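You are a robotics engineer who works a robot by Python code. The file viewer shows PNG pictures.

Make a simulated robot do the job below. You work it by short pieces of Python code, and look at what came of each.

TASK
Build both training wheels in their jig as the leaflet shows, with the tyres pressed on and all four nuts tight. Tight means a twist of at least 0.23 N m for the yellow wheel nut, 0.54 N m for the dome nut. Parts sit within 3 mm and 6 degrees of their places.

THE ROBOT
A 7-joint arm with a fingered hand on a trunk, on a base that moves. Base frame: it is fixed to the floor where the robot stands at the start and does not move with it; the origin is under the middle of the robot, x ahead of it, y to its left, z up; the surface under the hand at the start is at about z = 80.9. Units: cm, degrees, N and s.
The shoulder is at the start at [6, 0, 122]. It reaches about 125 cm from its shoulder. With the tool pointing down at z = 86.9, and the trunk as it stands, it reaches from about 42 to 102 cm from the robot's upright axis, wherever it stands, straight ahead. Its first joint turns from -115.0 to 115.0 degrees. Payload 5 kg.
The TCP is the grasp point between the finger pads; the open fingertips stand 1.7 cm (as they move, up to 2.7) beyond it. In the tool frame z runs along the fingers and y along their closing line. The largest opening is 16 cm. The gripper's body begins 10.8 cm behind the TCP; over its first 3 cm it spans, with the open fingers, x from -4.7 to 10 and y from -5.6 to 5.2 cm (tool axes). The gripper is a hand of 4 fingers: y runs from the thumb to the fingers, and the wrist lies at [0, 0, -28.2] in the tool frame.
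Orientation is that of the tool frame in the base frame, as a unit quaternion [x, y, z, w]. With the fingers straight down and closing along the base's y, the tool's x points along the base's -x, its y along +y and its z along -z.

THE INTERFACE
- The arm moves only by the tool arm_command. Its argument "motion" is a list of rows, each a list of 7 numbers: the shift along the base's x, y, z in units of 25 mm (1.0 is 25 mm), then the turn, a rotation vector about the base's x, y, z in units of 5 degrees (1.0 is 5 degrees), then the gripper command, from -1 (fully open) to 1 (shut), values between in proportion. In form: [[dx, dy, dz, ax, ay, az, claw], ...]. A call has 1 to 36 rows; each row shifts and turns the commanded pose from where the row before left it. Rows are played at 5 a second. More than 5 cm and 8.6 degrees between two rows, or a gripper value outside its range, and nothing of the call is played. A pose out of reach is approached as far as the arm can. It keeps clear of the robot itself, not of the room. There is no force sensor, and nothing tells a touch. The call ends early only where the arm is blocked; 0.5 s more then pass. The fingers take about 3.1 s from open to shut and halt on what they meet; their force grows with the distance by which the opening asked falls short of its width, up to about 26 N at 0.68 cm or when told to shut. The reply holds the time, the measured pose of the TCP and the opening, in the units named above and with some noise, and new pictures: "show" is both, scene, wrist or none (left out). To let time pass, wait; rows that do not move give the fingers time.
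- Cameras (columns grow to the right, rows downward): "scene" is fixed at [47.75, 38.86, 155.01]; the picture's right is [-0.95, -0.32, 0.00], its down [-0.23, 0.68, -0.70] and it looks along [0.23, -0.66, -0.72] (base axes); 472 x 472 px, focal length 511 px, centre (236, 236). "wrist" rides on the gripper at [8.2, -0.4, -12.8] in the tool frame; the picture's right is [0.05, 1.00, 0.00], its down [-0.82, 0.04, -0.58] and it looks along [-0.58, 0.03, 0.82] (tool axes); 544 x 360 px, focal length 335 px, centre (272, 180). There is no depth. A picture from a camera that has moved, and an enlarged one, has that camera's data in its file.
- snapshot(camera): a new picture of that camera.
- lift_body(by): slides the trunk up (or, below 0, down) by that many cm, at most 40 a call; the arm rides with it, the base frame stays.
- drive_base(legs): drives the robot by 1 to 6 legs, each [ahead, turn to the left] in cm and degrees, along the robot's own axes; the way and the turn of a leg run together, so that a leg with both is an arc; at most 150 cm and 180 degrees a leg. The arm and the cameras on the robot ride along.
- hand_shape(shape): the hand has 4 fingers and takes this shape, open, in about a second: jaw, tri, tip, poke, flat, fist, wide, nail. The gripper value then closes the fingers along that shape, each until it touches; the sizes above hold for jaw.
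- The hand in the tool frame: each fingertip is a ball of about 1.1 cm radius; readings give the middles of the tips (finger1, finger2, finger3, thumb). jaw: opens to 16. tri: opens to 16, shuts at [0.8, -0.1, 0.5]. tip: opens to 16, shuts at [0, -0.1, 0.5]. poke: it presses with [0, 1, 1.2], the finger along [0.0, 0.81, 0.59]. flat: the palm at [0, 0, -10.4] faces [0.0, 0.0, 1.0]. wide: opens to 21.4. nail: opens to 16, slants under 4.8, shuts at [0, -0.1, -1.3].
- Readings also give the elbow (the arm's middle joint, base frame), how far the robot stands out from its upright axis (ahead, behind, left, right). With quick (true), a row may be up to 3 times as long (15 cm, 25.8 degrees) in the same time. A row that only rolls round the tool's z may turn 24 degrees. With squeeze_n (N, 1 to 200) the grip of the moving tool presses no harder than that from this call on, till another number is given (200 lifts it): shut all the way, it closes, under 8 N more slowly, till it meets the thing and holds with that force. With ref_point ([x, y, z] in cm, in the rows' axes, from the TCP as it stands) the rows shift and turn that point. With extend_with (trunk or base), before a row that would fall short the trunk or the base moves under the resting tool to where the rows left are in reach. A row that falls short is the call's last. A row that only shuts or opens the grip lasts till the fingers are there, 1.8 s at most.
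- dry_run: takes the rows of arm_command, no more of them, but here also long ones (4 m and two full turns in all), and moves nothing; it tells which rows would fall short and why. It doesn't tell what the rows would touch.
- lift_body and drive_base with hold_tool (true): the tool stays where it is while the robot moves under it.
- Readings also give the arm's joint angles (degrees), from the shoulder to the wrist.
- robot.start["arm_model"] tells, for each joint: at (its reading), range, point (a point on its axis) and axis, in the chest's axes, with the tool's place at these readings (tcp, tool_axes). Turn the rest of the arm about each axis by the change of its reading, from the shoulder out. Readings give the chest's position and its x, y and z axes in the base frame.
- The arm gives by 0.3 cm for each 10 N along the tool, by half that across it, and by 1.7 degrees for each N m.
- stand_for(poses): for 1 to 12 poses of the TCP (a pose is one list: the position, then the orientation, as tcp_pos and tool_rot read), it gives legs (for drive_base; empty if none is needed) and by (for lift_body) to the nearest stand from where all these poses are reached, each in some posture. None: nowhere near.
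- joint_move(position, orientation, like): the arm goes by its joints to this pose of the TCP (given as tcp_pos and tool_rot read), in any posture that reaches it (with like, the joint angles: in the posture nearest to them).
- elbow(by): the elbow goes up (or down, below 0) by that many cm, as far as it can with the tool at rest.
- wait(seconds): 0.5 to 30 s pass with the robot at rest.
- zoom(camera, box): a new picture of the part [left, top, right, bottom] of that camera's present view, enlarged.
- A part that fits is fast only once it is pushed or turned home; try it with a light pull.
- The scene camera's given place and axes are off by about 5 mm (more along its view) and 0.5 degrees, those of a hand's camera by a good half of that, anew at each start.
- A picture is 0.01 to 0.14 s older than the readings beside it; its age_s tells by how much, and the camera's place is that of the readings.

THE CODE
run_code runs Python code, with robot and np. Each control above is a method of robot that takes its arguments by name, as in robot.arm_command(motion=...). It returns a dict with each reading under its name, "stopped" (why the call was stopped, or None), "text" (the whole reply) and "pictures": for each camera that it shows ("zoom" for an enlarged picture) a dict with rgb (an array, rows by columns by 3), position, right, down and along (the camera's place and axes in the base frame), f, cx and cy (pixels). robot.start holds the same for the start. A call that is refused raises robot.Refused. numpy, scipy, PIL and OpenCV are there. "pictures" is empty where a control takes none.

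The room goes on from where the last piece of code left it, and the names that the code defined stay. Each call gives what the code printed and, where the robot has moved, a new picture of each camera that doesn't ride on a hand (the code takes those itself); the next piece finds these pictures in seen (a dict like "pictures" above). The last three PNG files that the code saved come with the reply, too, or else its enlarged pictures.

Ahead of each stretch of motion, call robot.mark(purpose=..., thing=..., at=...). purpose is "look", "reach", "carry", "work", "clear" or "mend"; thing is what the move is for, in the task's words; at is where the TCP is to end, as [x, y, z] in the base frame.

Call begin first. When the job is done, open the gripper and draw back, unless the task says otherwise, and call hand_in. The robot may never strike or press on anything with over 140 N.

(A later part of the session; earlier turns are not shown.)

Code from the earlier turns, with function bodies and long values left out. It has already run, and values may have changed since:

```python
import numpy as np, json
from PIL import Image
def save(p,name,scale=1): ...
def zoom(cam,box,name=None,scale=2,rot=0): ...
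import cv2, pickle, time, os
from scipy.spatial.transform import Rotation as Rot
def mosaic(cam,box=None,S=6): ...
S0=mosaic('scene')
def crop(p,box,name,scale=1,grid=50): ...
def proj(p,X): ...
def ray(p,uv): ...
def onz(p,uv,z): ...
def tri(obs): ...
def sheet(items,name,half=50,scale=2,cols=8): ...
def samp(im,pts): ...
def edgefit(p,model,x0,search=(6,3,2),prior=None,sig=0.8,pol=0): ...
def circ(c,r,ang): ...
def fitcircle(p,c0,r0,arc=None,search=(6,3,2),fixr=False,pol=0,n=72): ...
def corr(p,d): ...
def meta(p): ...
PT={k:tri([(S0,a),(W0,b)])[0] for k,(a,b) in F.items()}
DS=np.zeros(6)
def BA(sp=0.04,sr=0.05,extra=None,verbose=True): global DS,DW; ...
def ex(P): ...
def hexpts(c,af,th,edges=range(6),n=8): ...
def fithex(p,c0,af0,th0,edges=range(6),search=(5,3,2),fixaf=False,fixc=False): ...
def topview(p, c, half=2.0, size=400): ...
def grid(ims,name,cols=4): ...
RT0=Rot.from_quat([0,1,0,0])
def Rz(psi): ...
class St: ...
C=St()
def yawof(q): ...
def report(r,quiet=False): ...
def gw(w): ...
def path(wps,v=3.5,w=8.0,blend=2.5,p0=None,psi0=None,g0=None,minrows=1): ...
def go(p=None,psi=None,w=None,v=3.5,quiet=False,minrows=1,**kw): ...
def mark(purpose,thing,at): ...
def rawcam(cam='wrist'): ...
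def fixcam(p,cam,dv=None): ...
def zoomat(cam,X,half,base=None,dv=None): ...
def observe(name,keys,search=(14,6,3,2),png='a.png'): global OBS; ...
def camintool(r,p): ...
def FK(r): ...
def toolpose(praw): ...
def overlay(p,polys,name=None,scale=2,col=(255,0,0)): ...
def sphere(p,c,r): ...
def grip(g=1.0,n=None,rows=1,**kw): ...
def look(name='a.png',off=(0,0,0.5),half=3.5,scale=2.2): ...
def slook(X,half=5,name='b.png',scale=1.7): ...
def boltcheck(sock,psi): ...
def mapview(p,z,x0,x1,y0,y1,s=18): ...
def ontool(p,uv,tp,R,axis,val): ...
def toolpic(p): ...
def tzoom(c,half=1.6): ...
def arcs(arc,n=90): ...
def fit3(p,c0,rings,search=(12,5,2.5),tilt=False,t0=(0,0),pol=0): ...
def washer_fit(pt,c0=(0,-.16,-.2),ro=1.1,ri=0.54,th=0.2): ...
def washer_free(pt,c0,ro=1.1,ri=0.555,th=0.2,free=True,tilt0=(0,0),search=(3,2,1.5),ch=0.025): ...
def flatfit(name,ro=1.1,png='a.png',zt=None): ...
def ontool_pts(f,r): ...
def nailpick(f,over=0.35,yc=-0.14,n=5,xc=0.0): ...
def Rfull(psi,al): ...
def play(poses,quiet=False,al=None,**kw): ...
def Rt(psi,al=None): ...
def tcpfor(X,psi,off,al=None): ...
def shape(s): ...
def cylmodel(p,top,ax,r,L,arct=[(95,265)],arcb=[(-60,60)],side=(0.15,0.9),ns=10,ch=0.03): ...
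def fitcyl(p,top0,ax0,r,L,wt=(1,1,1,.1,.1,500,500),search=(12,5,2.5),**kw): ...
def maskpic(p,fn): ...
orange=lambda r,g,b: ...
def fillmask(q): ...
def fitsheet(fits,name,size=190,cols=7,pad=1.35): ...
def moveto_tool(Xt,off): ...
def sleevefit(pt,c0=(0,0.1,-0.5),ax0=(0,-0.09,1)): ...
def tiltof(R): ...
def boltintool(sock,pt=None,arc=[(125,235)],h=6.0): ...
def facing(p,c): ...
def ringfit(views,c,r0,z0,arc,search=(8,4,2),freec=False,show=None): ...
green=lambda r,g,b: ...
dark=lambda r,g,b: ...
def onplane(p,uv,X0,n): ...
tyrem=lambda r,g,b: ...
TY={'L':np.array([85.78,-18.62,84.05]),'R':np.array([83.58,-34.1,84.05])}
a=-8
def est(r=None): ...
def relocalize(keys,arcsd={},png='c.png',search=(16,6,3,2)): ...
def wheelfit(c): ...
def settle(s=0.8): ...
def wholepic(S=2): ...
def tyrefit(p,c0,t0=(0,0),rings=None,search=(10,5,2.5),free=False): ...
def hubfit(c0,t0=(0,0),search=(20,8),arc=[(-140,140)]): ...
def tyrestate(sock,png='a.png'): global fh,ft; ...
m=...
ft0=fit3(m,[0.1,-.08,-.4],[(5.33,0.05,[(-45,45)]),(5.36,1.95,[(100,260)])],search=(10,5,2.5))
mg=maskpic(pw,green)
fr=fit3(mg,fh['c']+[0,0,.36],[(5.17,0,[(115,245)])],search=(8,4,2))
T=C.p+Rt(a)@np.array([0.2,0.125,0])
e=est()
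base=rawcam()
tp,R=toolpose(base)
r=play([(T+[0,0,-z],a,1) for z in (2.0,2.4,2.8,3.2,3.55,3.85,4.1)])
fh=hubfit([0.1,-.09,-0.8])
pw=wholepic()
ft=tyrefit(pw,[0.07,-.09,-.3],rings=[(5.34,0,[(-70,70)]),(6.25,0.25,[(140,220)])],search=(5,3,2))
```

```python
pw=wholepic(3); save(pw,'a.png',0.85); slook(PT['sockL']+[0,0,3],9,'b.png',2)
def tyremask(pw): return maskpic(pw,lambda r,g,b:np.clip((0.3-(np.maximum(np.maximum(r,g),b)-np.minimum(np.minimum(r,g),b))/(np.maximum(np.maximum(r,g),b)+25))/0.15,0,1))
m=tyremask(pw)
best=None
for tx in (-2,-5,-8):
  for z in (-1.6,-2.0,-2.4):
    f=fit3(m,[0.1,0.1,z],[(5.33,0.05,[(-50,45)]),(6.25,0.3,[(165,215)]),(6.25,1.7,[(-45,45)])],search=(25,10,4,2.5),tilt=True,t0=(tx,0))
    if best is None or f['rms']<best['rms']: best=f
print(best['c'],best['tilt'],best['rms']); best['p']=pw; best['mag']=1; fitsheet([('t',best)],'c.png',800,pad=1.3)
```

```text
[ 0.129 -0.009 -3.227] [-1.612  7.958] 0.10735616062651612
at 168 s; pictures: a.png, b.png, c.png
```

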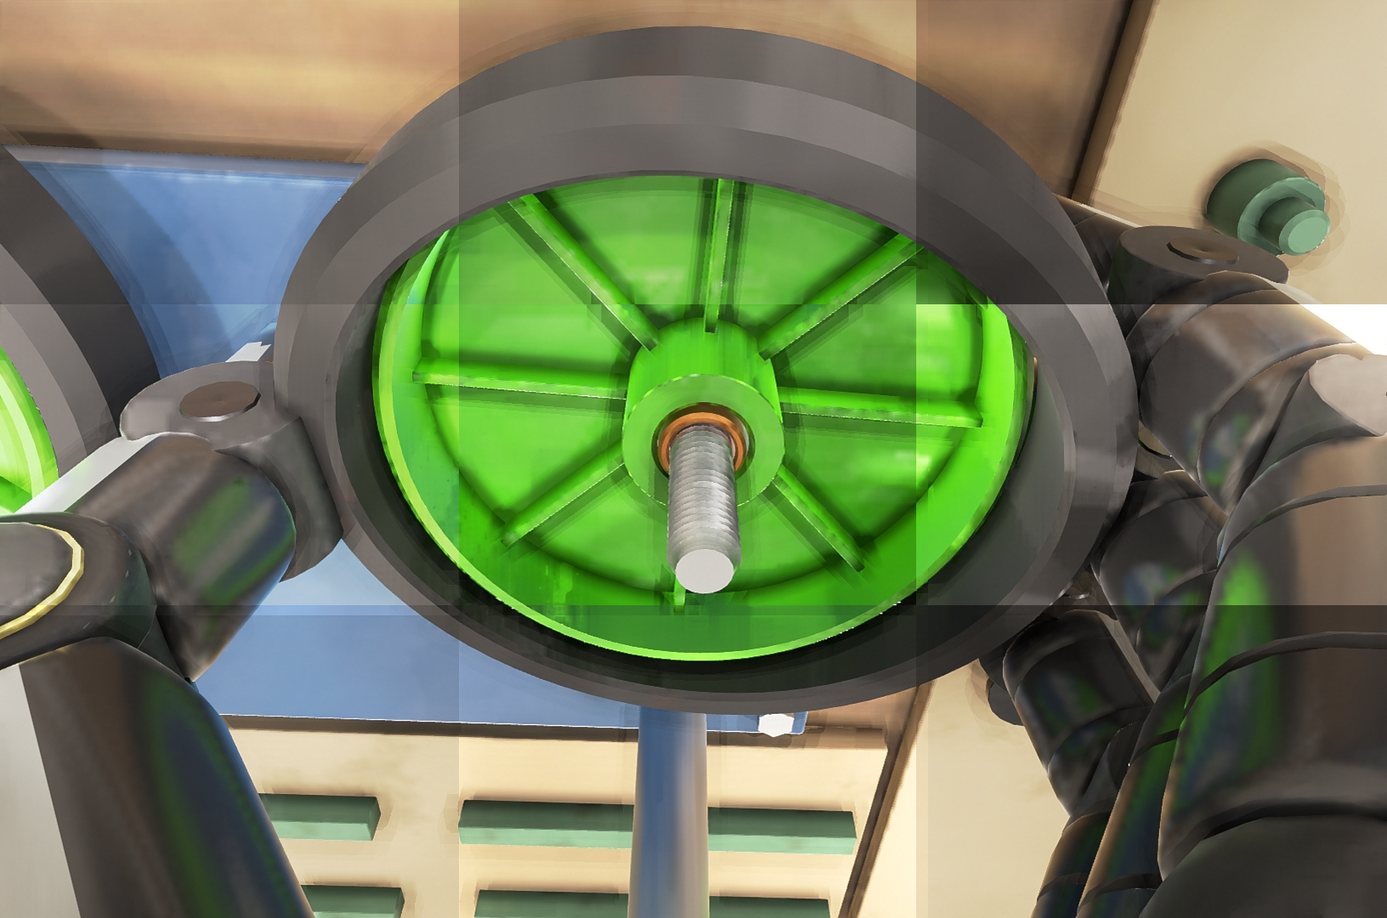

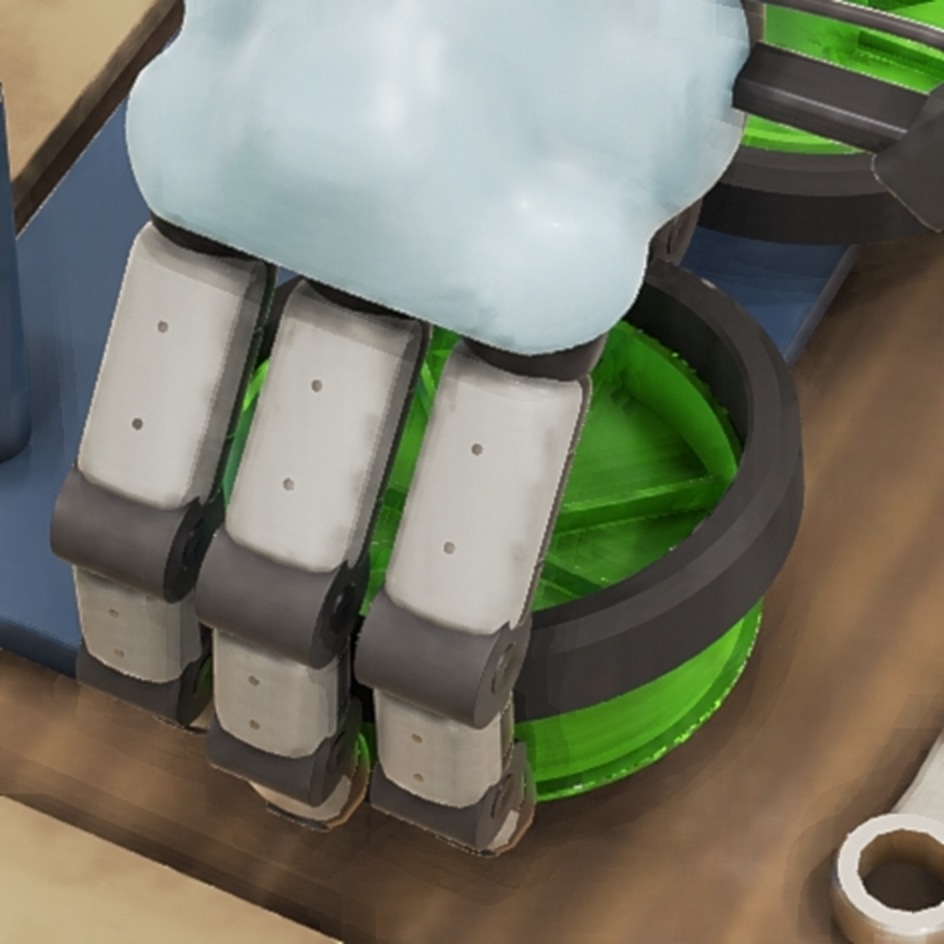

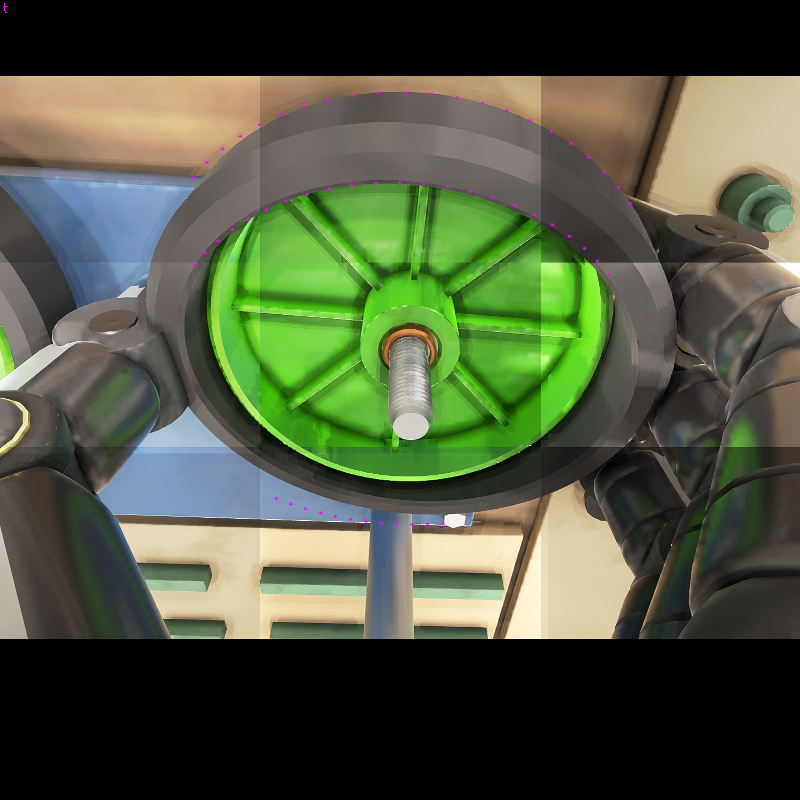

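```python
mark('mend','tyre on the left wheel',np.r_[PT['sockL'][:2],87.0])
P0=C.p.copy()
r=play([(P0+[0,0,.35],a,1.0),(P0+[0,0,.6],a,1.0),(P0+[0,0,.6],a,gw(13.7))]); print(r['fingertips'])
pw=wholepic(2); save(pw,'b.png',1.0)
```

```text
t=170.0 cmd=[ 64.936 -15.285  84.471] psi=-8.0 err=[-0.016 -0.085  0.229] dpsi=0.09 tilt=[ 0.11 -0.01] w=13.69 j=[23.8, 46.6, 11.4, 111.0, -20.3, 24.4, -79.5] 
[[3.08, 7.94, 0.61], [0.0, 7.85, 0.63], [-2.94, 7.99, 0.6], [0.04, -8.07, 0.42]]
at 170 s; pictures: scene, b.png
```

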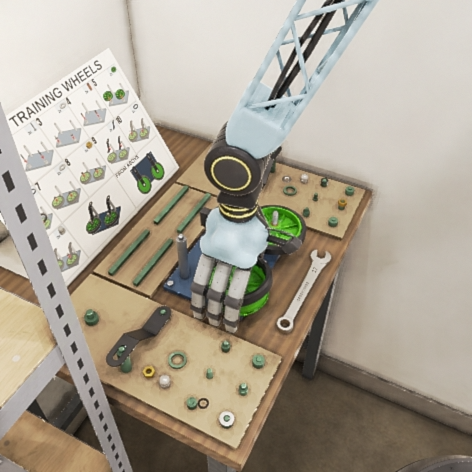

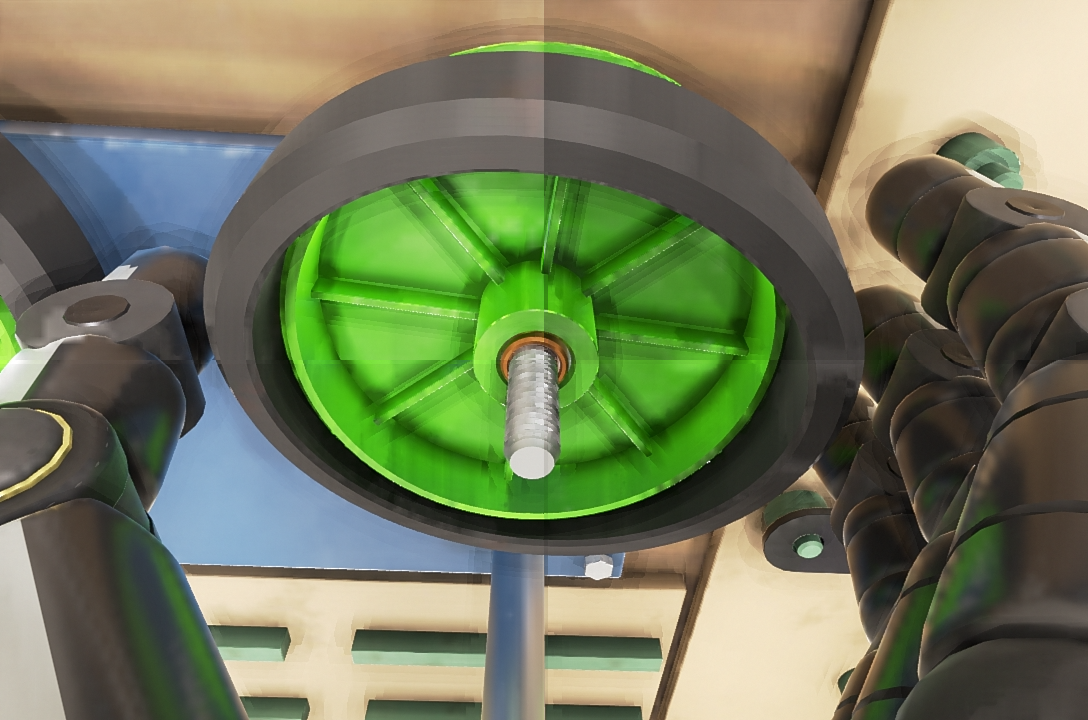

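```python
pw=wholepic(3); m=tyremask(pw)
RT=[(5.33,0.08,[(-45,40)]),(6.25,0.3,[(150,215)]),(6.25,1.7,[(-50,45)]),(6.25,0.3,[(-85,-70),(70,85)])]
res_=[]
for tx in (-1,-4):
  for ty in (8,11):
    for z in (-2.3,-2.8):
      f=fit3(m,[0.0,0.0,z],RT,search=(25,10,4,2.5),tilt=True,t0=(tx,ty)); res_.append(f); print(f['c'],f['tilt'],round(f['rms'],2))
best=min(res_,key=lambda f:f['rms']); best['p']=pw; best['mag']=1; fitsheet([('t',best)],'a.png',1000,pad=1.2)
base=rawcam(); tp,R=toolpose(base); fh=hubfit(R.T@(PT['sockL']+[0,0,3.1]-tp),search=(14,6)); fitsheet([('h',fh)],'b.png',500)
```

```text
[-0.412 -0.291 -2.667] [-4.157 11.54 ] 0.27
[-0.348 -0.268 -2.786] [-4.815 11.998] 0.37
[-0.367 -0.19  -2.199] [-6.156 15.721] 0.34
[-0.278 -0.176 -2.968] [-6.099 12.261] 0.33
[-0.349 -0.268 -2.785] [-4.832 11.992] 0.44
[-0.28  -0.178 -2.965] [-6.151 12.252] 0.38
[-0.368 -0.19  -2.197] [-6.155 15.708] 0.28
[-0.278 -0.175 -2.966] [-6.125 12.267] 0.28
hub [ 0.03  -0.072 -1.482] pred [-0.03  -0.182 -1.422] 0.16
at 170 s; pictures: a.png, b.png
```

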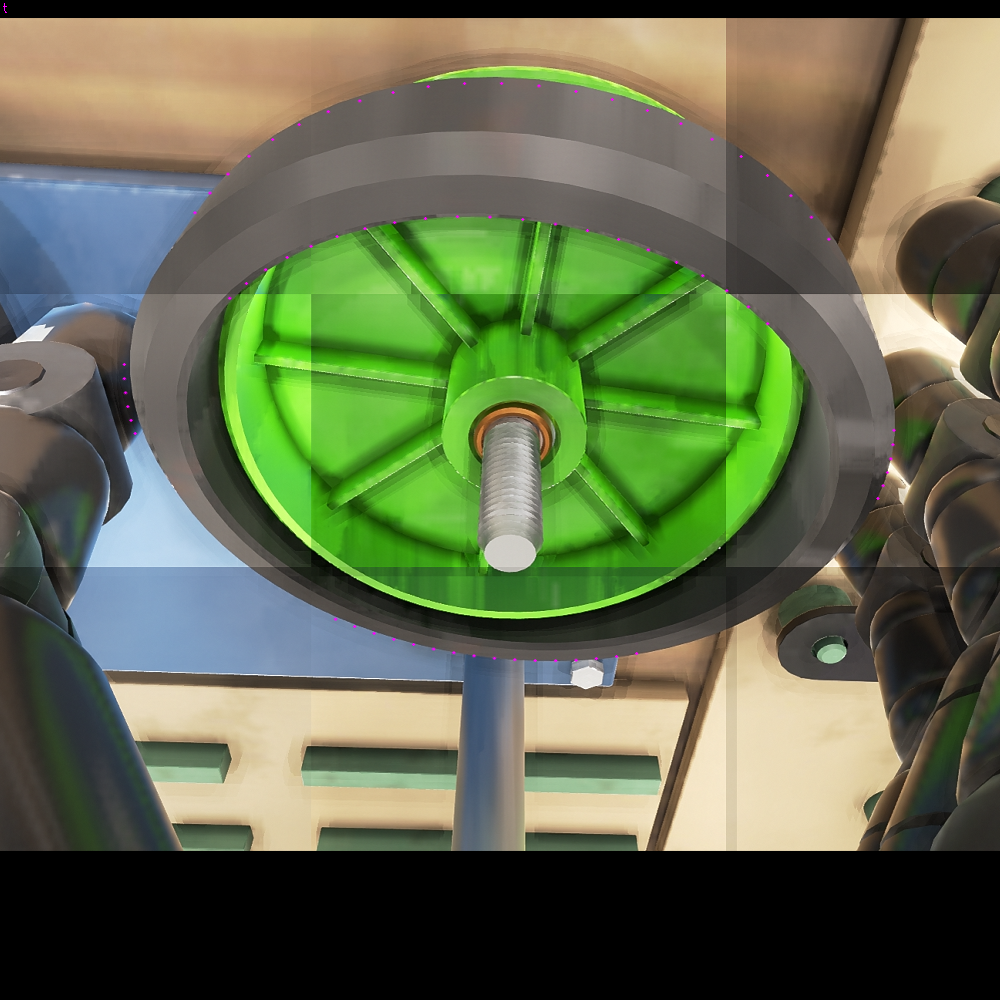

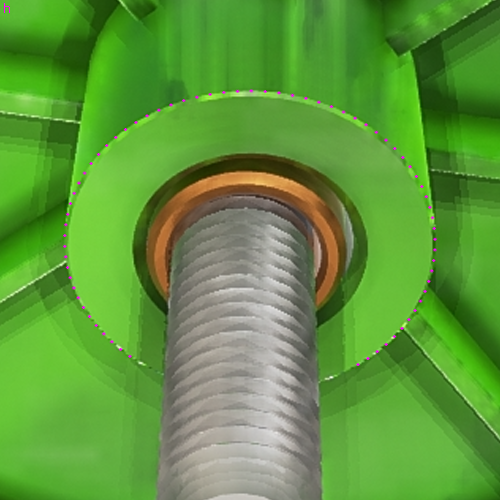

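```python
ps=slook(PT['sockL']+[0,0,3],9,None)
def scene_in_tool(ps,t,Rm):
    q=dict(ps); q.update(position=Rm.T@(ps['position']-t),right=Rm.T@ps['right'],down=Rm.T@ps['down'],along=Rm.T@ps['along']); return q
t=PT['sockL']+[0,0,3.1]-R@fh['c']; pst=scene_in_tool(ps,t,R)
def tyrepts(x,rings):
    Rm=Rot.from_rotvec(np.radians([x[3],x[4],0])).as_matrix()
    return [circ([0,0,dz],r,arcs(arc))@Rm.T+x[:3] for r,dz,arc in rings]
RA=[(5.33,0.08,None),(5.85,0,None),(6.25,0.3,None),(6.25,1.7,None)]
ims=[]
for x in ([-0.41,-0.29,-2.67,-4.2,11.5],[-0.28,-0.18,-2.97,-6.1,12.3],[-0.37,-0.19,-2.2,-6.1,15.7]):
    ims.append(overlay(pst,tyrepts(np.array(x),RA),None,1.7)[150:750,300:])
grid(ims,'a.png')
```

```text
at 170 s; pictures: a.png
```

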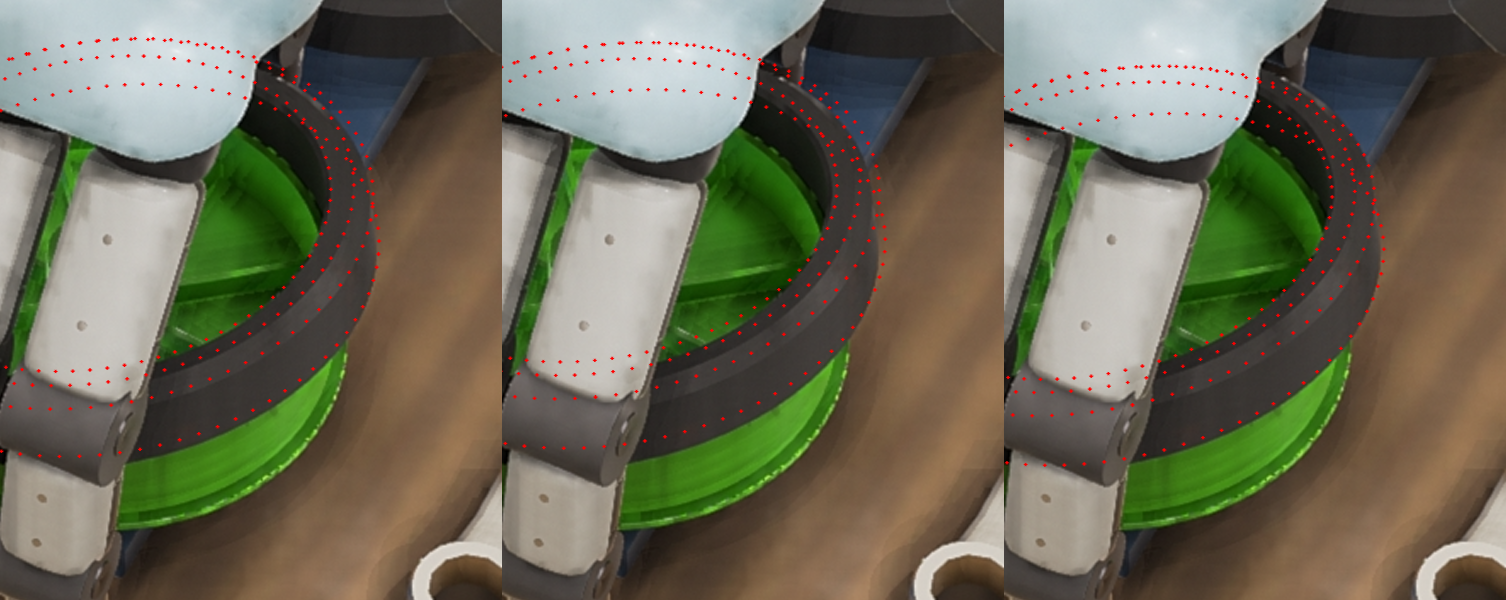

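```python
C.be=0.0
def Rfull(psi,al,be=0): return Rz(psi)*RT0*Rot.from_rotvec(np.radians([al,be,0]))
def play(poses,quiet=False,al=None,be=None,frac=0.75,**kw):
    r=None; n=len(poses); t0=np.array([C.al,C.be]); t1=np.array([C.al if al is None else al,C.be if be is None else be],float)
    for i in range(0,n,36):
        rows=[]; p,psi,ct=C.p.copy(),C.psi,np.array([C.al,C.be])
        for k,(q,a,g) in enumerate(poses[i:i+36]):
            nt=t0+(t1-t0)*min(1,(i+k+1)/max(1,int(n*frac)))
            rv=np.degrees((Rfull(a,*nt)*Rfull(psi,*ct).inv()).as_rotvec())/5; rv[np.abs(rv)<1e-9]=0
            rows.append([*map(float,(np.array(q)-p)/2.5),*map(float,rv),float(g)]); p,psi,ct=np.array(q,float),a,nt
        r=robot.arm_command(motion=rows,**kw); C.p,C.psi,C.g,C.al,C.be=p,psi,g,ct[0],ct[1]
        report(r,quiet or (i+36<n and not r['stopped']))
        if r['stopped']: print(r['text']); raise RuntimeError('stopped')
    return r
def Rt(psi,al=None,be=None): return Rfull(psi,C.al if al is None else al,C.be if be is None else be).as_matrix()
def tcpfor(X,psi,off,al=None,be=None): return np.array(X,float)-Rt(psi,al,be)@np.array(off,float)
Xc=C.p+Rt(a)@np.array([-0.38,-0.22,-2.35]); T=tcpfor(Xc,a,[0.03,-0.08,-0.1],-5,14.3); print(T)
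P0=C.p.copy()
r=play([(P0+(T-P0)*s,a,C.g) for s in (.25,.5,.75,1)],al=-5,be=14.3,frac=1)
pw=wholepic(3); m=tyremask(pw)
f=fit3(m,[0.03,-0.08,-0.1],[(5.33,0.08,[(-45,40)]),(6.25,0.3,[(150,215)])],search=(25,10,4,2.5),tilt=True); print(f['c'],f['tilt'],f['rms']); f['p']=pw; f['mag']=1
fitsheet([('t',f)],'a.png',900,pad=1.6)
```

```text
[ 65.299 -15.468  86.724]
t=171.3 cmd=[ 65.299 -15.468  86.724] psi=-8.0 err=[ 0.041 -0.152  0.286] dpsi=0.02 tilt=[ 6.97 13.4 ] w=13.68 j=[29.1, 51.1, 17.9, 98.9, -14.6, 47.7, -86.4] 
[ 0.053 -0.119 -0.173] [ 0.543 -3.055] 0.1310057594641867
at 171 s; pictures: scene, a.png
```

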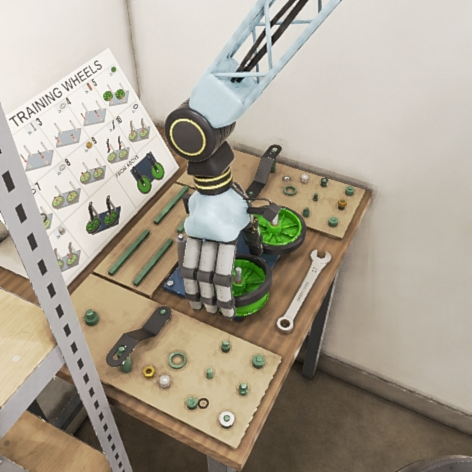

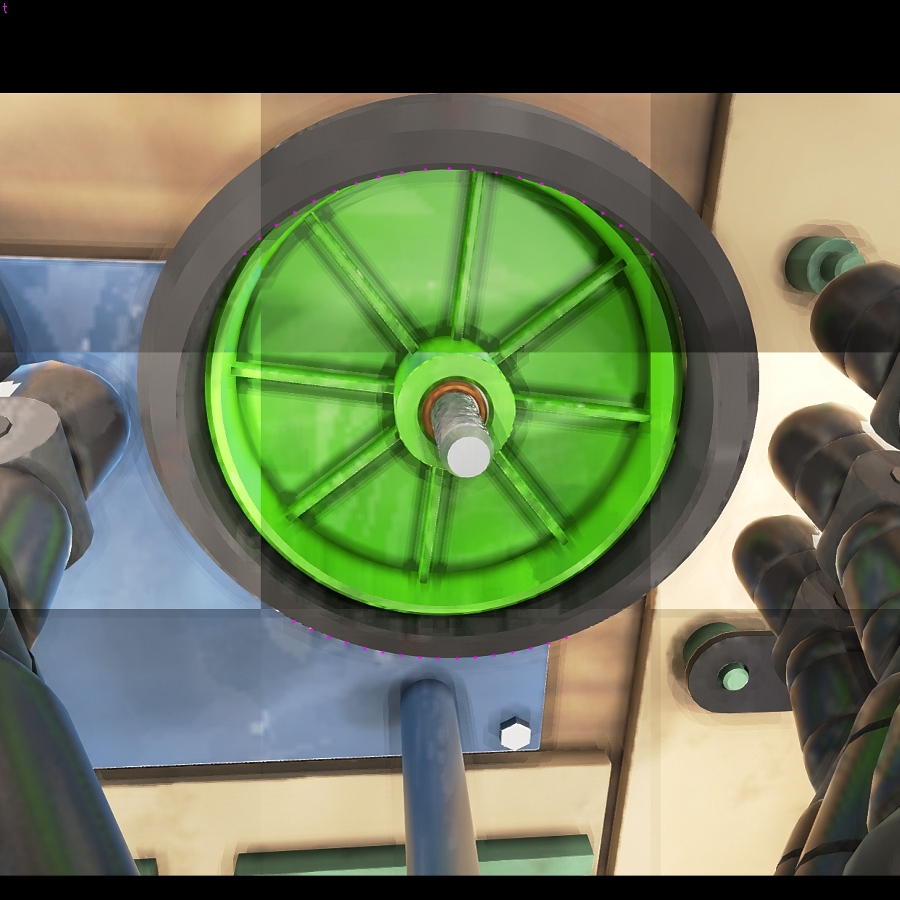

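```python
P0=C.p+[0,0,0.03]
r=play([(P0,a,C.g),(P0,a,1.0)],al=-4.5,be=12,frac=0.5,squeeze_n=20); r=settle(1.0)
assert r['width']<11.8
T=np.r_[PT['sockL'][:2]+[0.05,0.12],88.25]
r=play([(P0+(T-P0)*s,a,1) for s in (.2,.4,.6,.8,.93,1)],al=0,be=0,frac=0.85); print(r['fingertips'])
def tyre_over(sock):
    pw=wholepic(3); m=tyremask(pw); base=rawcam(); tp,R=toolpose(base)
    ft=fit3(m,[0.07,-.09,-.15],[(5.33,0.05,[(-45,45)]),(5.36,1.95,[(100,260)])],search=(20,10,5,2.5),tilt=True); print('tyre',ft['c'],ft['tilt'],ft['rms']); ft['p']=pw; ft['mag']=1
    c0=R.T@(PT[sock]+[0,0,3.1]-tp); fh=hubfit(c0,search=(14,6))
    fr=fit3(maskpic(pw,green),fh['c']+[0,0,.36],[(5.17,0,[(115,245)])],search=(8,4,2)); print('rim',fr['c'],fr['rms'])
    pt=tzoom(c0-[0,0,2.9],1.5); fb=fitcircle(pt,fh['c']-[0,0,2.9],.38,search=(14,5,2)); print('bolt',fb['c'],fb['r'])
    ft['poly']=np.vstack([ft['poly'],fr['poly']]); fitsheet([('t',ft)],'a.png',1000,pad=1.3); return ft,fh,fr
ft,fh,fr=tyre_over('sockL'); est(); ps=slook(PT['sockL']+[0,0,3],9,'b.png')
```

```text
t=172.7 cmd=[ 65.299 -15.468  86.754] psi=-8.0 err=[-0.019  0.068  0.276] dpsi=-0.08 tilt=[ 6.14 10.99] w=11.35 j=[29.1, 49.9, 17.7, 101.1, -15.1, 44.1, -85.8] 
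t=173.7 cmd=[ 65.299 -15.468  86.754] psi=-8.0 err=[ 0.181 -0.092  0.116] dpsi=-0.08 tilt=[ 6.14 10.99] w=10.92 j=[29.1, 49.9, 17.6, 101.0, -15.2, 44.1, -85.8] 
  tips [[2.9, 6.27, 0.6], [0.0, 6.84, 0.61], [-3.03, 6.11, 0.6], [0.01, -7.56, 0.39]]
t=175.3 cmd=[ 65.005 -15.317  88.25 ] psi=-8.0 err=[-0.025 -0.073  0.12 ] dpsi=-0.15 tilt=[-0.12 -0.11] w=10.92 j=[25.0, 43.0, 13.0, 111.7, -19.8, 27.3, -79.6] 
[[2.9, 6.27, 0.6], [0.0, 6.84, 0.61], [-3.03, 6.11, 0.6], [0.01, -7.56, 0.39]]
tyre [ 0.003 -0.269 -0.143] [-0.517  0.63 ] 0.1959687377149851
hub [ 0.128 -0.158  2.259] pred [ 0.225 -0.108  2.346] 0.27
rim [ 0.401 -0.152  2.328] 0.19619246005704477
bolt [ 0.096 -0.104 -0.641] 0.3823552388872012
reading [-0.025 -0.073  0.12 ] cam [ 0.179 -0.041  0.232] fk [-0.202 -0.119  0.101]
at 175 s; pictures: scene, a.png, b.png
```

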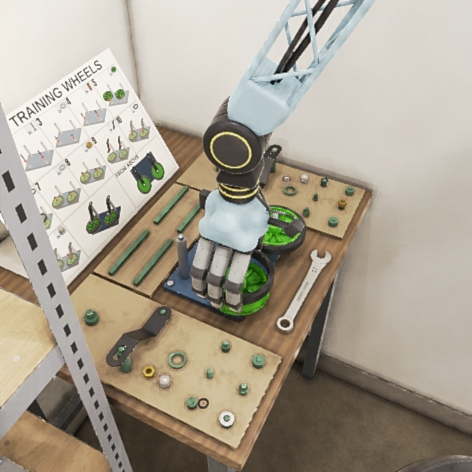

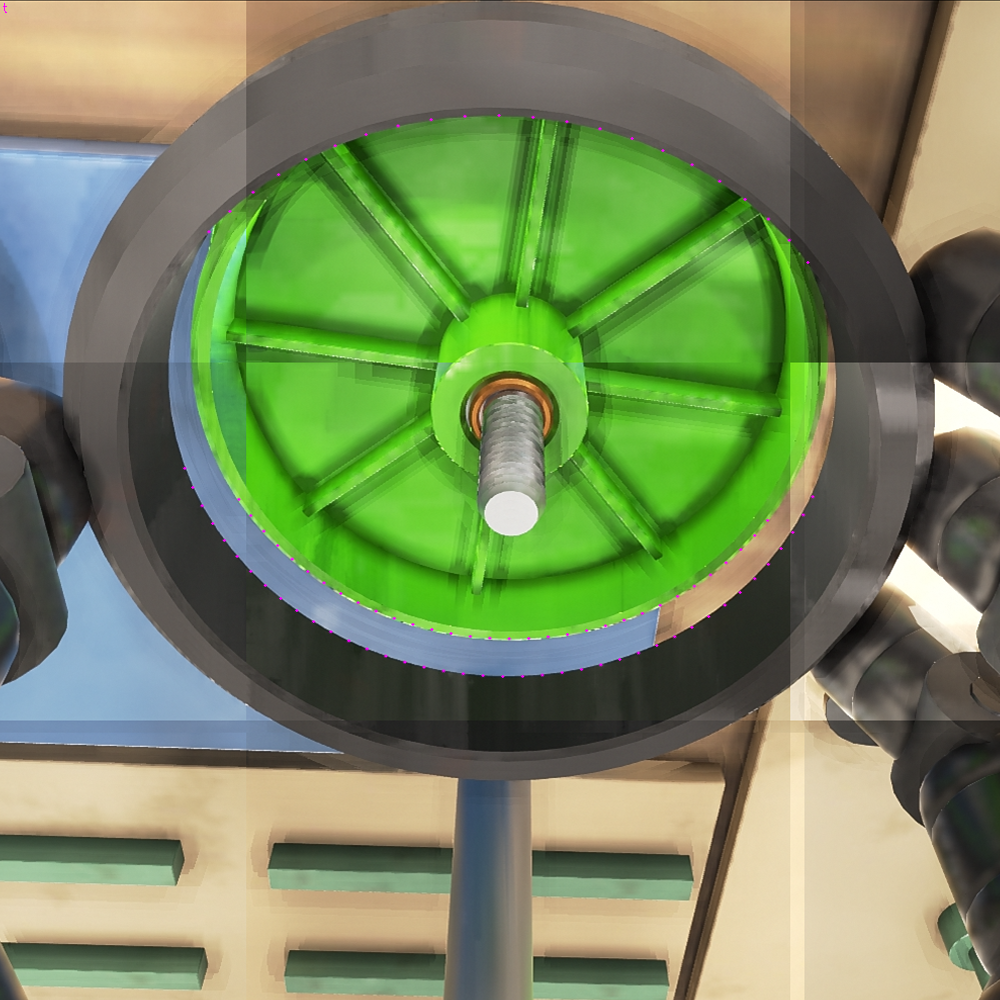

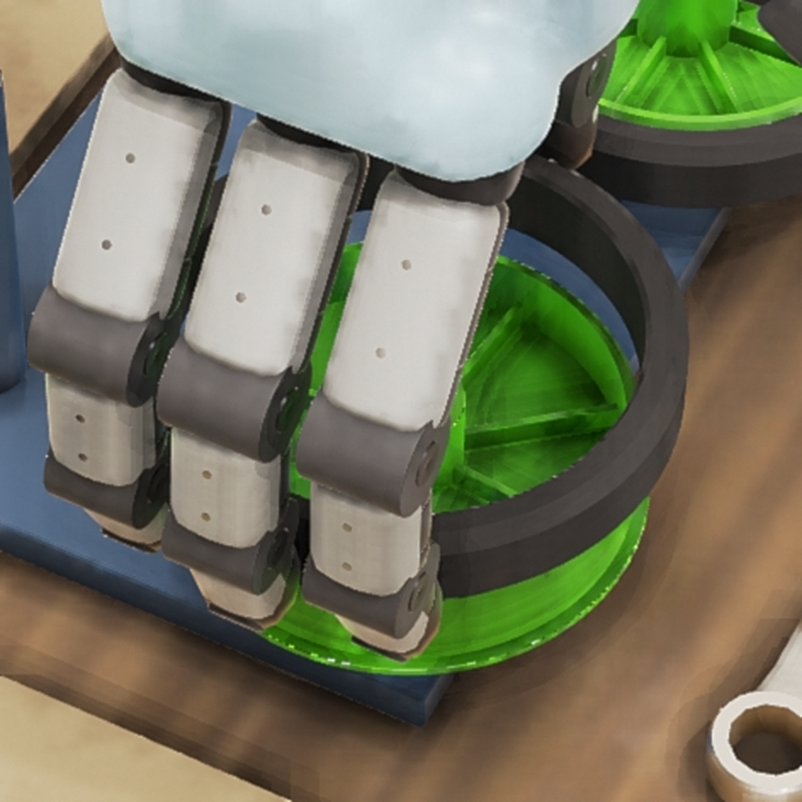

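```python
def silfit(p,c,r,arc,search=(5,3,2),fixr=True,dirn=None):
    """fit a horizontal circle, centre free only along the picture's right"""
    an=arcs(arc,200)+np.radians(facing(p,np.array(c))); d=p['right'].copy(); d[2]=0; d/=np.linalg.norm(d)
    mod=lambda x:(circ(np.array(c)+d*x[0],x[1],an),circ(np.array(c)+d*x[0],x[1],an+.01))
    x,rms,e=edgefit(p,mod,[0,r],search,prior=lambda x:np.array([(x[1]-r)*(1000 if fixr else 0)]))
    return dict(x=x,rms=rms,p=p,poly=proj(p,mod(x)[0]),uv=proj(p,c)[0],mag=1)
SC=corr(S0,DS)
f1=silfit(SC,np.r_[TY['R'][:2],83.05],6.25,[(-95,-78),(78,95)],fixr=False); print('tyre r',f1['x'],f1['rms'])
f2=silfit(maskpic(SC,green),np.r_[PT['whR'][:2],82.25],5.58,[(-92,-75),(75,92)],fixr=False); print('flange r',f2['x'],f2['rms'])
base=rawcam(); tp,R=toolpose(base); t=PT['sockL']+[0,0,3.1]-R@fh['c']
cT=t+R@ft['c']; print(cT-PT['sockL'])
q=zoomat('scene',PT['sockL']+[-5.5,-2,2.5],3.5)
f3=silfit(q,cT+[0,0,-1.0],f1['x'][1],[(78,95)],search=(8,4,2)); print('tyre shift right',f3['x'],f3['rms'])
f4=silfit(maskpic(q,green),np.r_[PT['sockL'][:2],83.35],f2['x'][1],[(72,88)],search=(8,4,2)); print('wheel shift right',f4['x'],f4['rms'])
im=cv2.resize(q['rgb'],None,fx=2,fy=2,interpolation=cv2.INTER_CUBIC)
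for f in (f3,f4):
    for u in f['poly']: cv2.circle(im,(int(u[0]*2),int(u[1]*2)),1,(255,0,255),-1)
Image.fromarray(im).save('a.png'); print(q['right'],Rt(a)[:,0])
```

```text
tyre r [0.039 6.318] 0.31991258267489847
flange r [-0.008  5.61 ] 0.24459934193770766
[ 0.099 -0.124  5.503]
tyre shift right [0.008 6.318] 0.511760347082293
wheel shift right [0.013 5.61 ] 0.4299767567978488
[-0.948 -0.318  0.009] [-0.99   0.139  0.   ]
at 175 s; pictures: a.png
```

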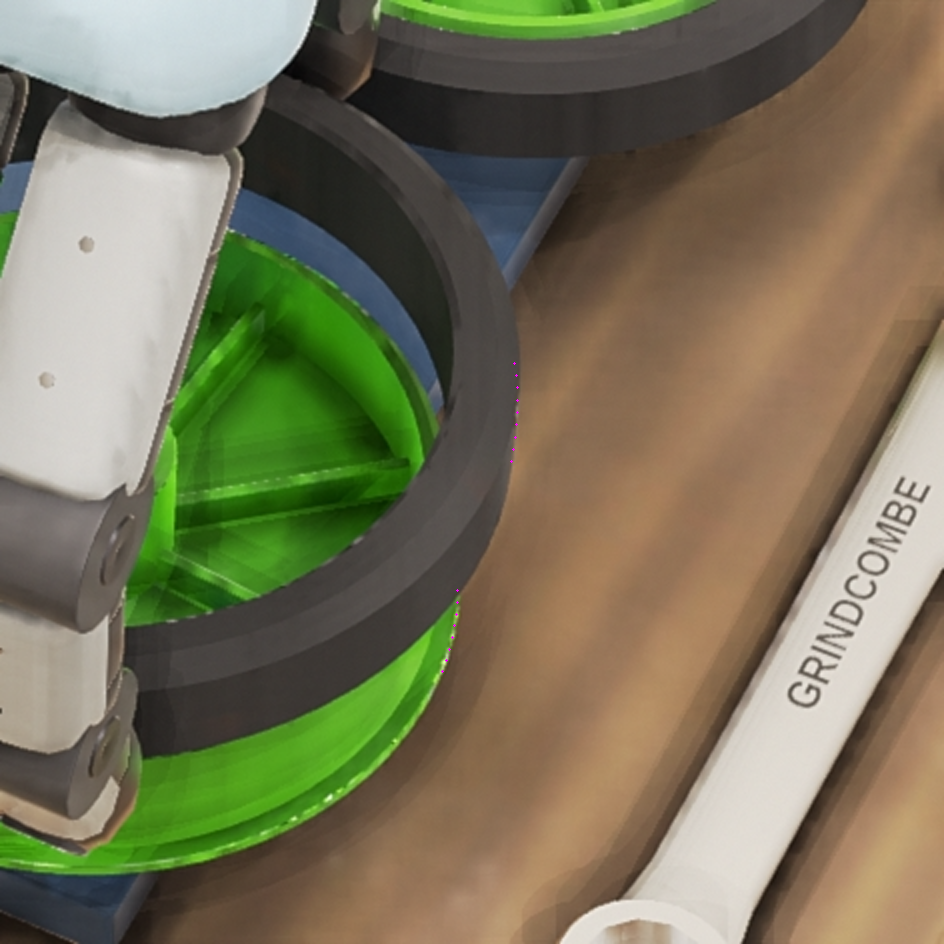

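```python
p1=toolpic(rawcam()); print('then: bolt',onz(p1,np.array([584,411])/2.2,-2.26),'level tyre edges would be at',proj(p1,[[5.4,-.1,-.2],[-6.2,-.1,.04]])*2.2)
T=C.p+Rt(a)@np.array([0.125,0.11,0]); Ttyre=T.copy()
r=play([(T+[0,0,-.15],a,1),(T+[0,0,-.45],a,1)],al=-0.3,be=0.4)
ft,fh,fr=tyre_over('sockL')
```

```text
then: bolt [ 0.341 -0.175 -2.26 ] level tyre edges would be at [[602.456  80.616]
 [578.158 564.657]]
t=176.1 cmd=[ 64.897 -15.19   87.8  ] psi=-8.0 err=[ 0.043 -0.21   0.02 ] dpsi=-0.15 tilt=[ 0.34 -0.02] w=10.92 j=[25.4, 43.5, 13.3, 111.6, -19.6, 27.1, -79.9] 
tyre [ 0.    -0.272 -0.139] [-0.51   0.546] 0.06970555171545909
hub [ 0.    -0.309  1.814] pred [-0.023 -0.226  1.858] 0.22
rim [ 0.124 -0.331  2.036] 0.049538634799494635
bolt [-0.027 -0.24  -1.086] 0.3821769646883863
at 176 s; pictures: scene, a.png
```

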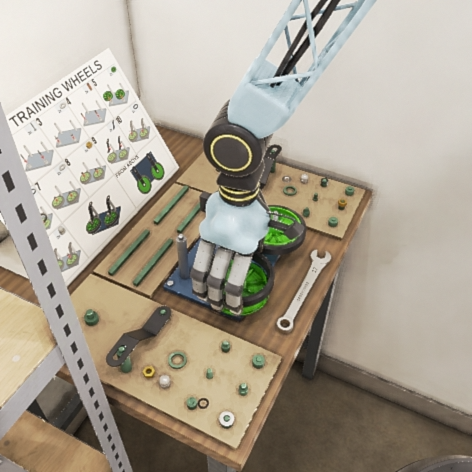

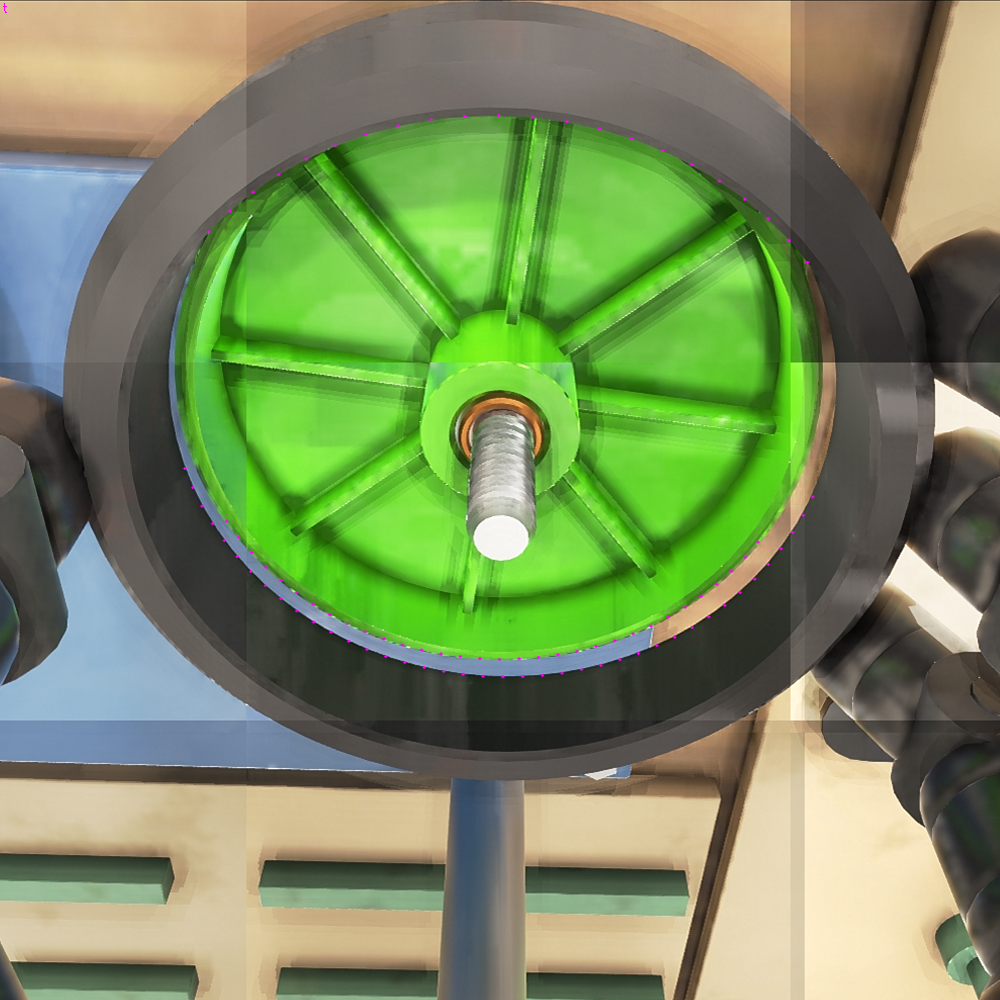

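```python
mark('work','press the tyre onto the left wheel',np.r_[PT['sockL'][:2],85.0])
T=C.p+Rt(a)@np.array([0.01,-0.02,0]); Ttyre=T.copy()
r=play([(T+[0,0,-z],a,1) for z in (.25,.5,.75,1.0)]); print(r['fingertips']); est()
def tyre_in(sock,dz):
    pw=wholepic(3); m=tyremask(pw); base=rawcam(); tp,R=toolpose(base)
    f=fit3(m,[0.0,-.27,-.14],[(5.33,0.05,[(-45,45)]),(6.28,0.3,[(150,210)])],search=(10,5,2.5),tilt=True); print('tyre',f['c'],f['tilt'],f['rms']); f['p']=pw; f['mag']=1
    fh=hubfit(np.array([0,-.29,dz]),search=(14,6)); fitsheet([('t',f)],'a.png',900,pad=1.6); return f,fh
ft,fh=tyre_in('sockL',0.85)
```

```text
t=177.2 cmd=[ 64.884 -15.209  86.8  ] psi=-8.0 err=[ 0.036 -0.041  0.12 ] dpsi=-0.15 tilt=[ 0.34 -0.02] w=10.92 j=[25.0, 44.5, 12.9, 111.4, -19.9, 26.3, -79.6] 
[[2.9, 6.27, 0.6], [0.0, 6.84, 0.61], [-3.03, 6.11, 0.6], [0.01, -7.56, 0.39]]
reading [ 0.036 -0.041  0.12 ] cam [ 0.146 -0.076  0.043] fk [-0.091 -0.109  0.072]
tyre [-0.005 -0.276 -0.219] [-0.444 -0.123] 0.10530355394860315
hub [ 0.025 -0.28   0.771] pred [ 0.   -0.29  0.85] 0.22
at 177 s; pictures: scene, a.png
```

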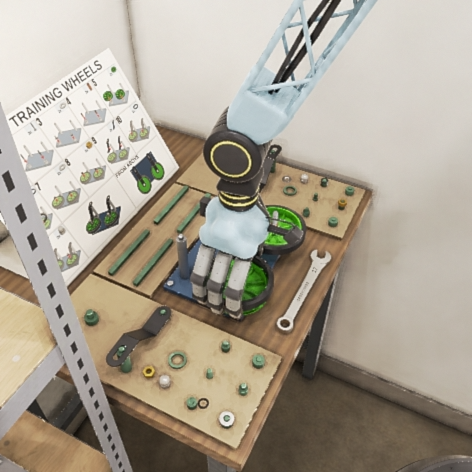

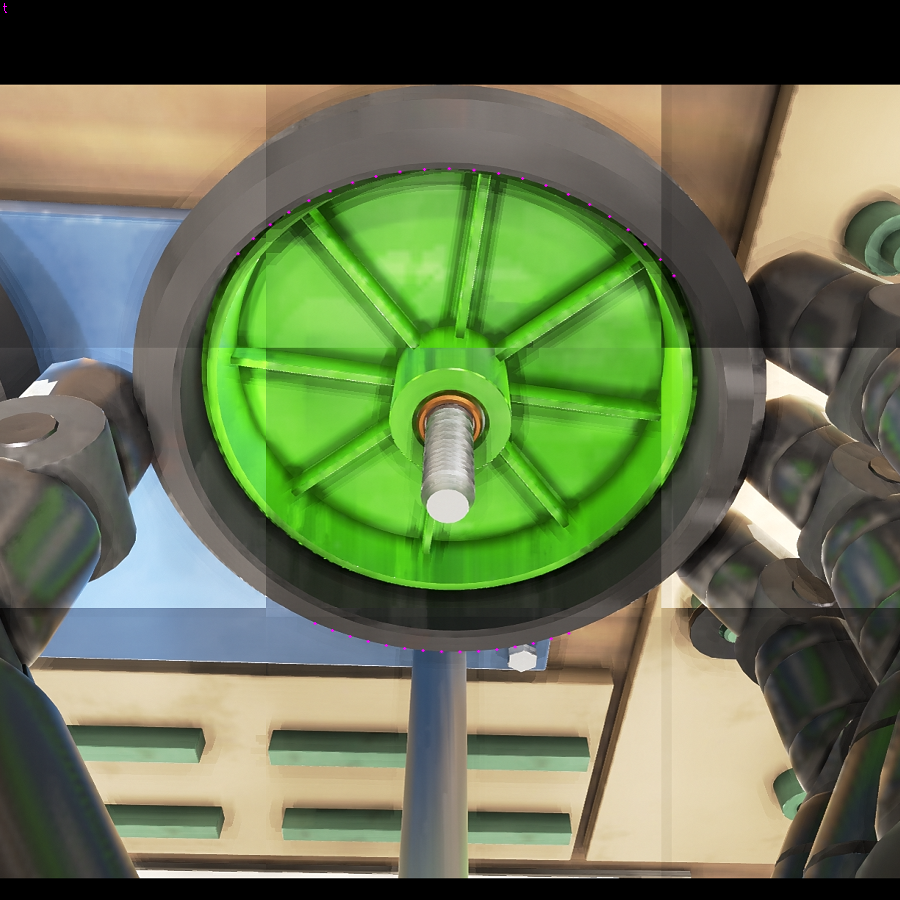

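```python
r=play([(T+[0,0,-z],a,1) for z in (1.35,1.7,2.05,2.4,2.7,2.95)],squeeze_n=200); print(r['fingertips']); est()
ft,fh=tyre_in('sockL',-0.7); print(ft['c'][2]-fh['c'][2])
```

```text
t=178.7 cmd=[ 64.884 -15.209  84.85 ] psi=-8.0 err=[0.096 0.009 0.65 ] dpsi=-0.15 tilt=[ 0.33 -0.14] w=10.33 j=[24.5, 46.0, 12.2, 111.0, -20.4, 25.1, -79.1] 
[[2.95, 6.02, 0.61], [0.06, 6.6, 0.58], [-3.03, 5.83, 0.54], [-0.04, -7.18, 0.29]]
reading [0.096 0.009 0.65 ] cam [ 0.147 -0.08   0.613] fk [-0.073 -0.207  0.579]
tyre [ 0.037 -0.233 -0.34 ] [-0.099  0.337] 0.09590700775043881
hub [-0.031 -0.239 -0.643] pred [ 0.   -0.29 -0.7 ] 0.26
0.3032429870742458
at 179 s; pictures: scene, a.png
```

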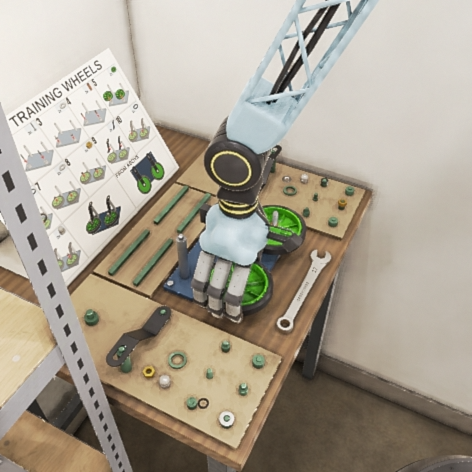

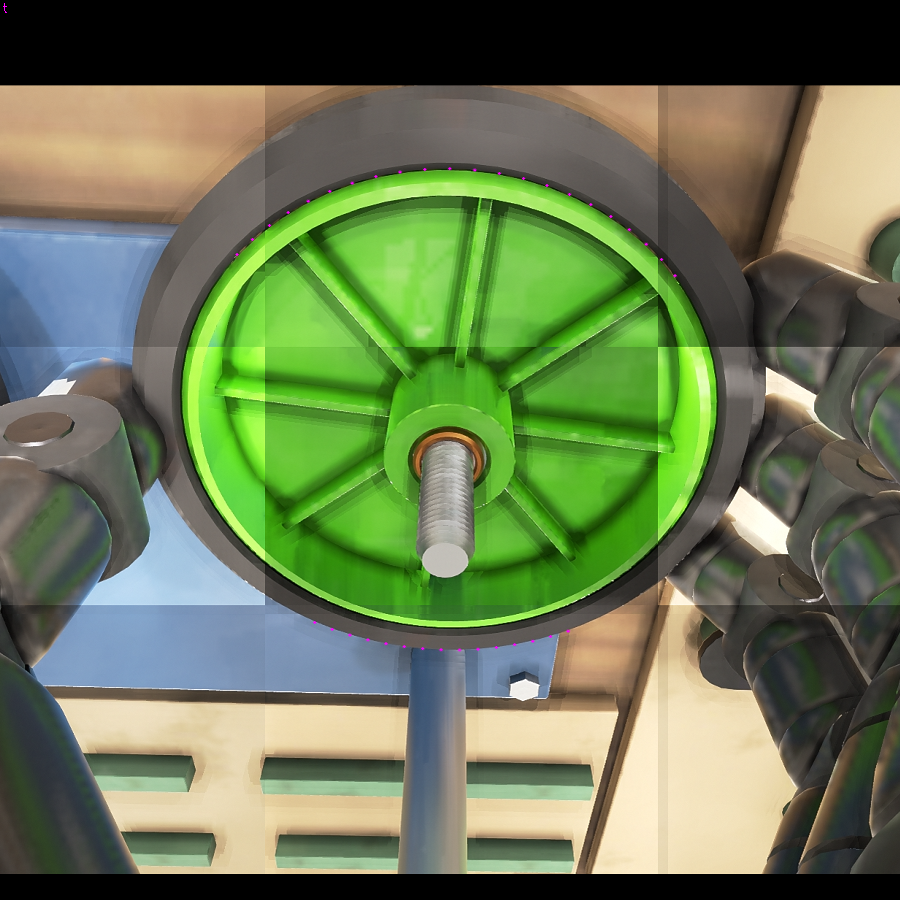

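```python
r=play([(T+[0,0,-z],a,1) for z in (3.25,3.55,3.65)]); est()
ft,fh=tyre_in('sockL',-0.75); print(ft['c'][2]-fh['c'][2]); os.replace('a.png','b.png')
r=play([(T+[0,0,-z],a,1) for z in (2.9,2.3,1.95)]); est()
ft,fh=tyre_in('sockL',-0.7); print(ft['c'][2]-fh['c'][2])
```

```text
t=179.6 cmd=[ 64.884 -15.209  84.15 ] psi=-8.0 err=[ 0.116 -0.101  1.18 ] dpsi=-0.26 tilt=[ 0.11 -0.12] w=10.21 j=[24.3, 46.2, 12.1, 111.0, -20.5, 24.8, -79.0] 
reading [ 0.116 -0.101  1.18 ] cam [ 0.131 -0.007  1.154] fk [ 0.02  -0.048  1.193]
tyre [ 0.037 -0.233 -0.437] [0.014 0.446] 0.22182057935983768
hub [-0.029 -0.237 -0.745] pred [ 0.   -0.29 -0.75] 0.19
0.30836291665657517
t=180.5 cmd=[ 64.884 -15.209  85.85 ] psi=-8.0 err=[-0.134 -0.171  0.08 ] dpsi=-0.15 tilt=[0.35 0.09] w=10.2 j=[24.8, 45.4, 12.6, 111.3, -20.3, 25.6, -79.3] 
reading [-0.134 -0.171  0.08 ] cam [ 0.119 -0.09   0.235] fk [-0.012 -0.159  0.168]
tyre [ 0.022 -0.241 -0.311] [-0.062  0.058] 0.12499422560281008
hub [-0.026 -0.246 -0.658] pred [ 0.   -0.29 -0.7 ] 0.2
0.34747233015930445
at 181 s; pictures: scene, b.png, a.png
```

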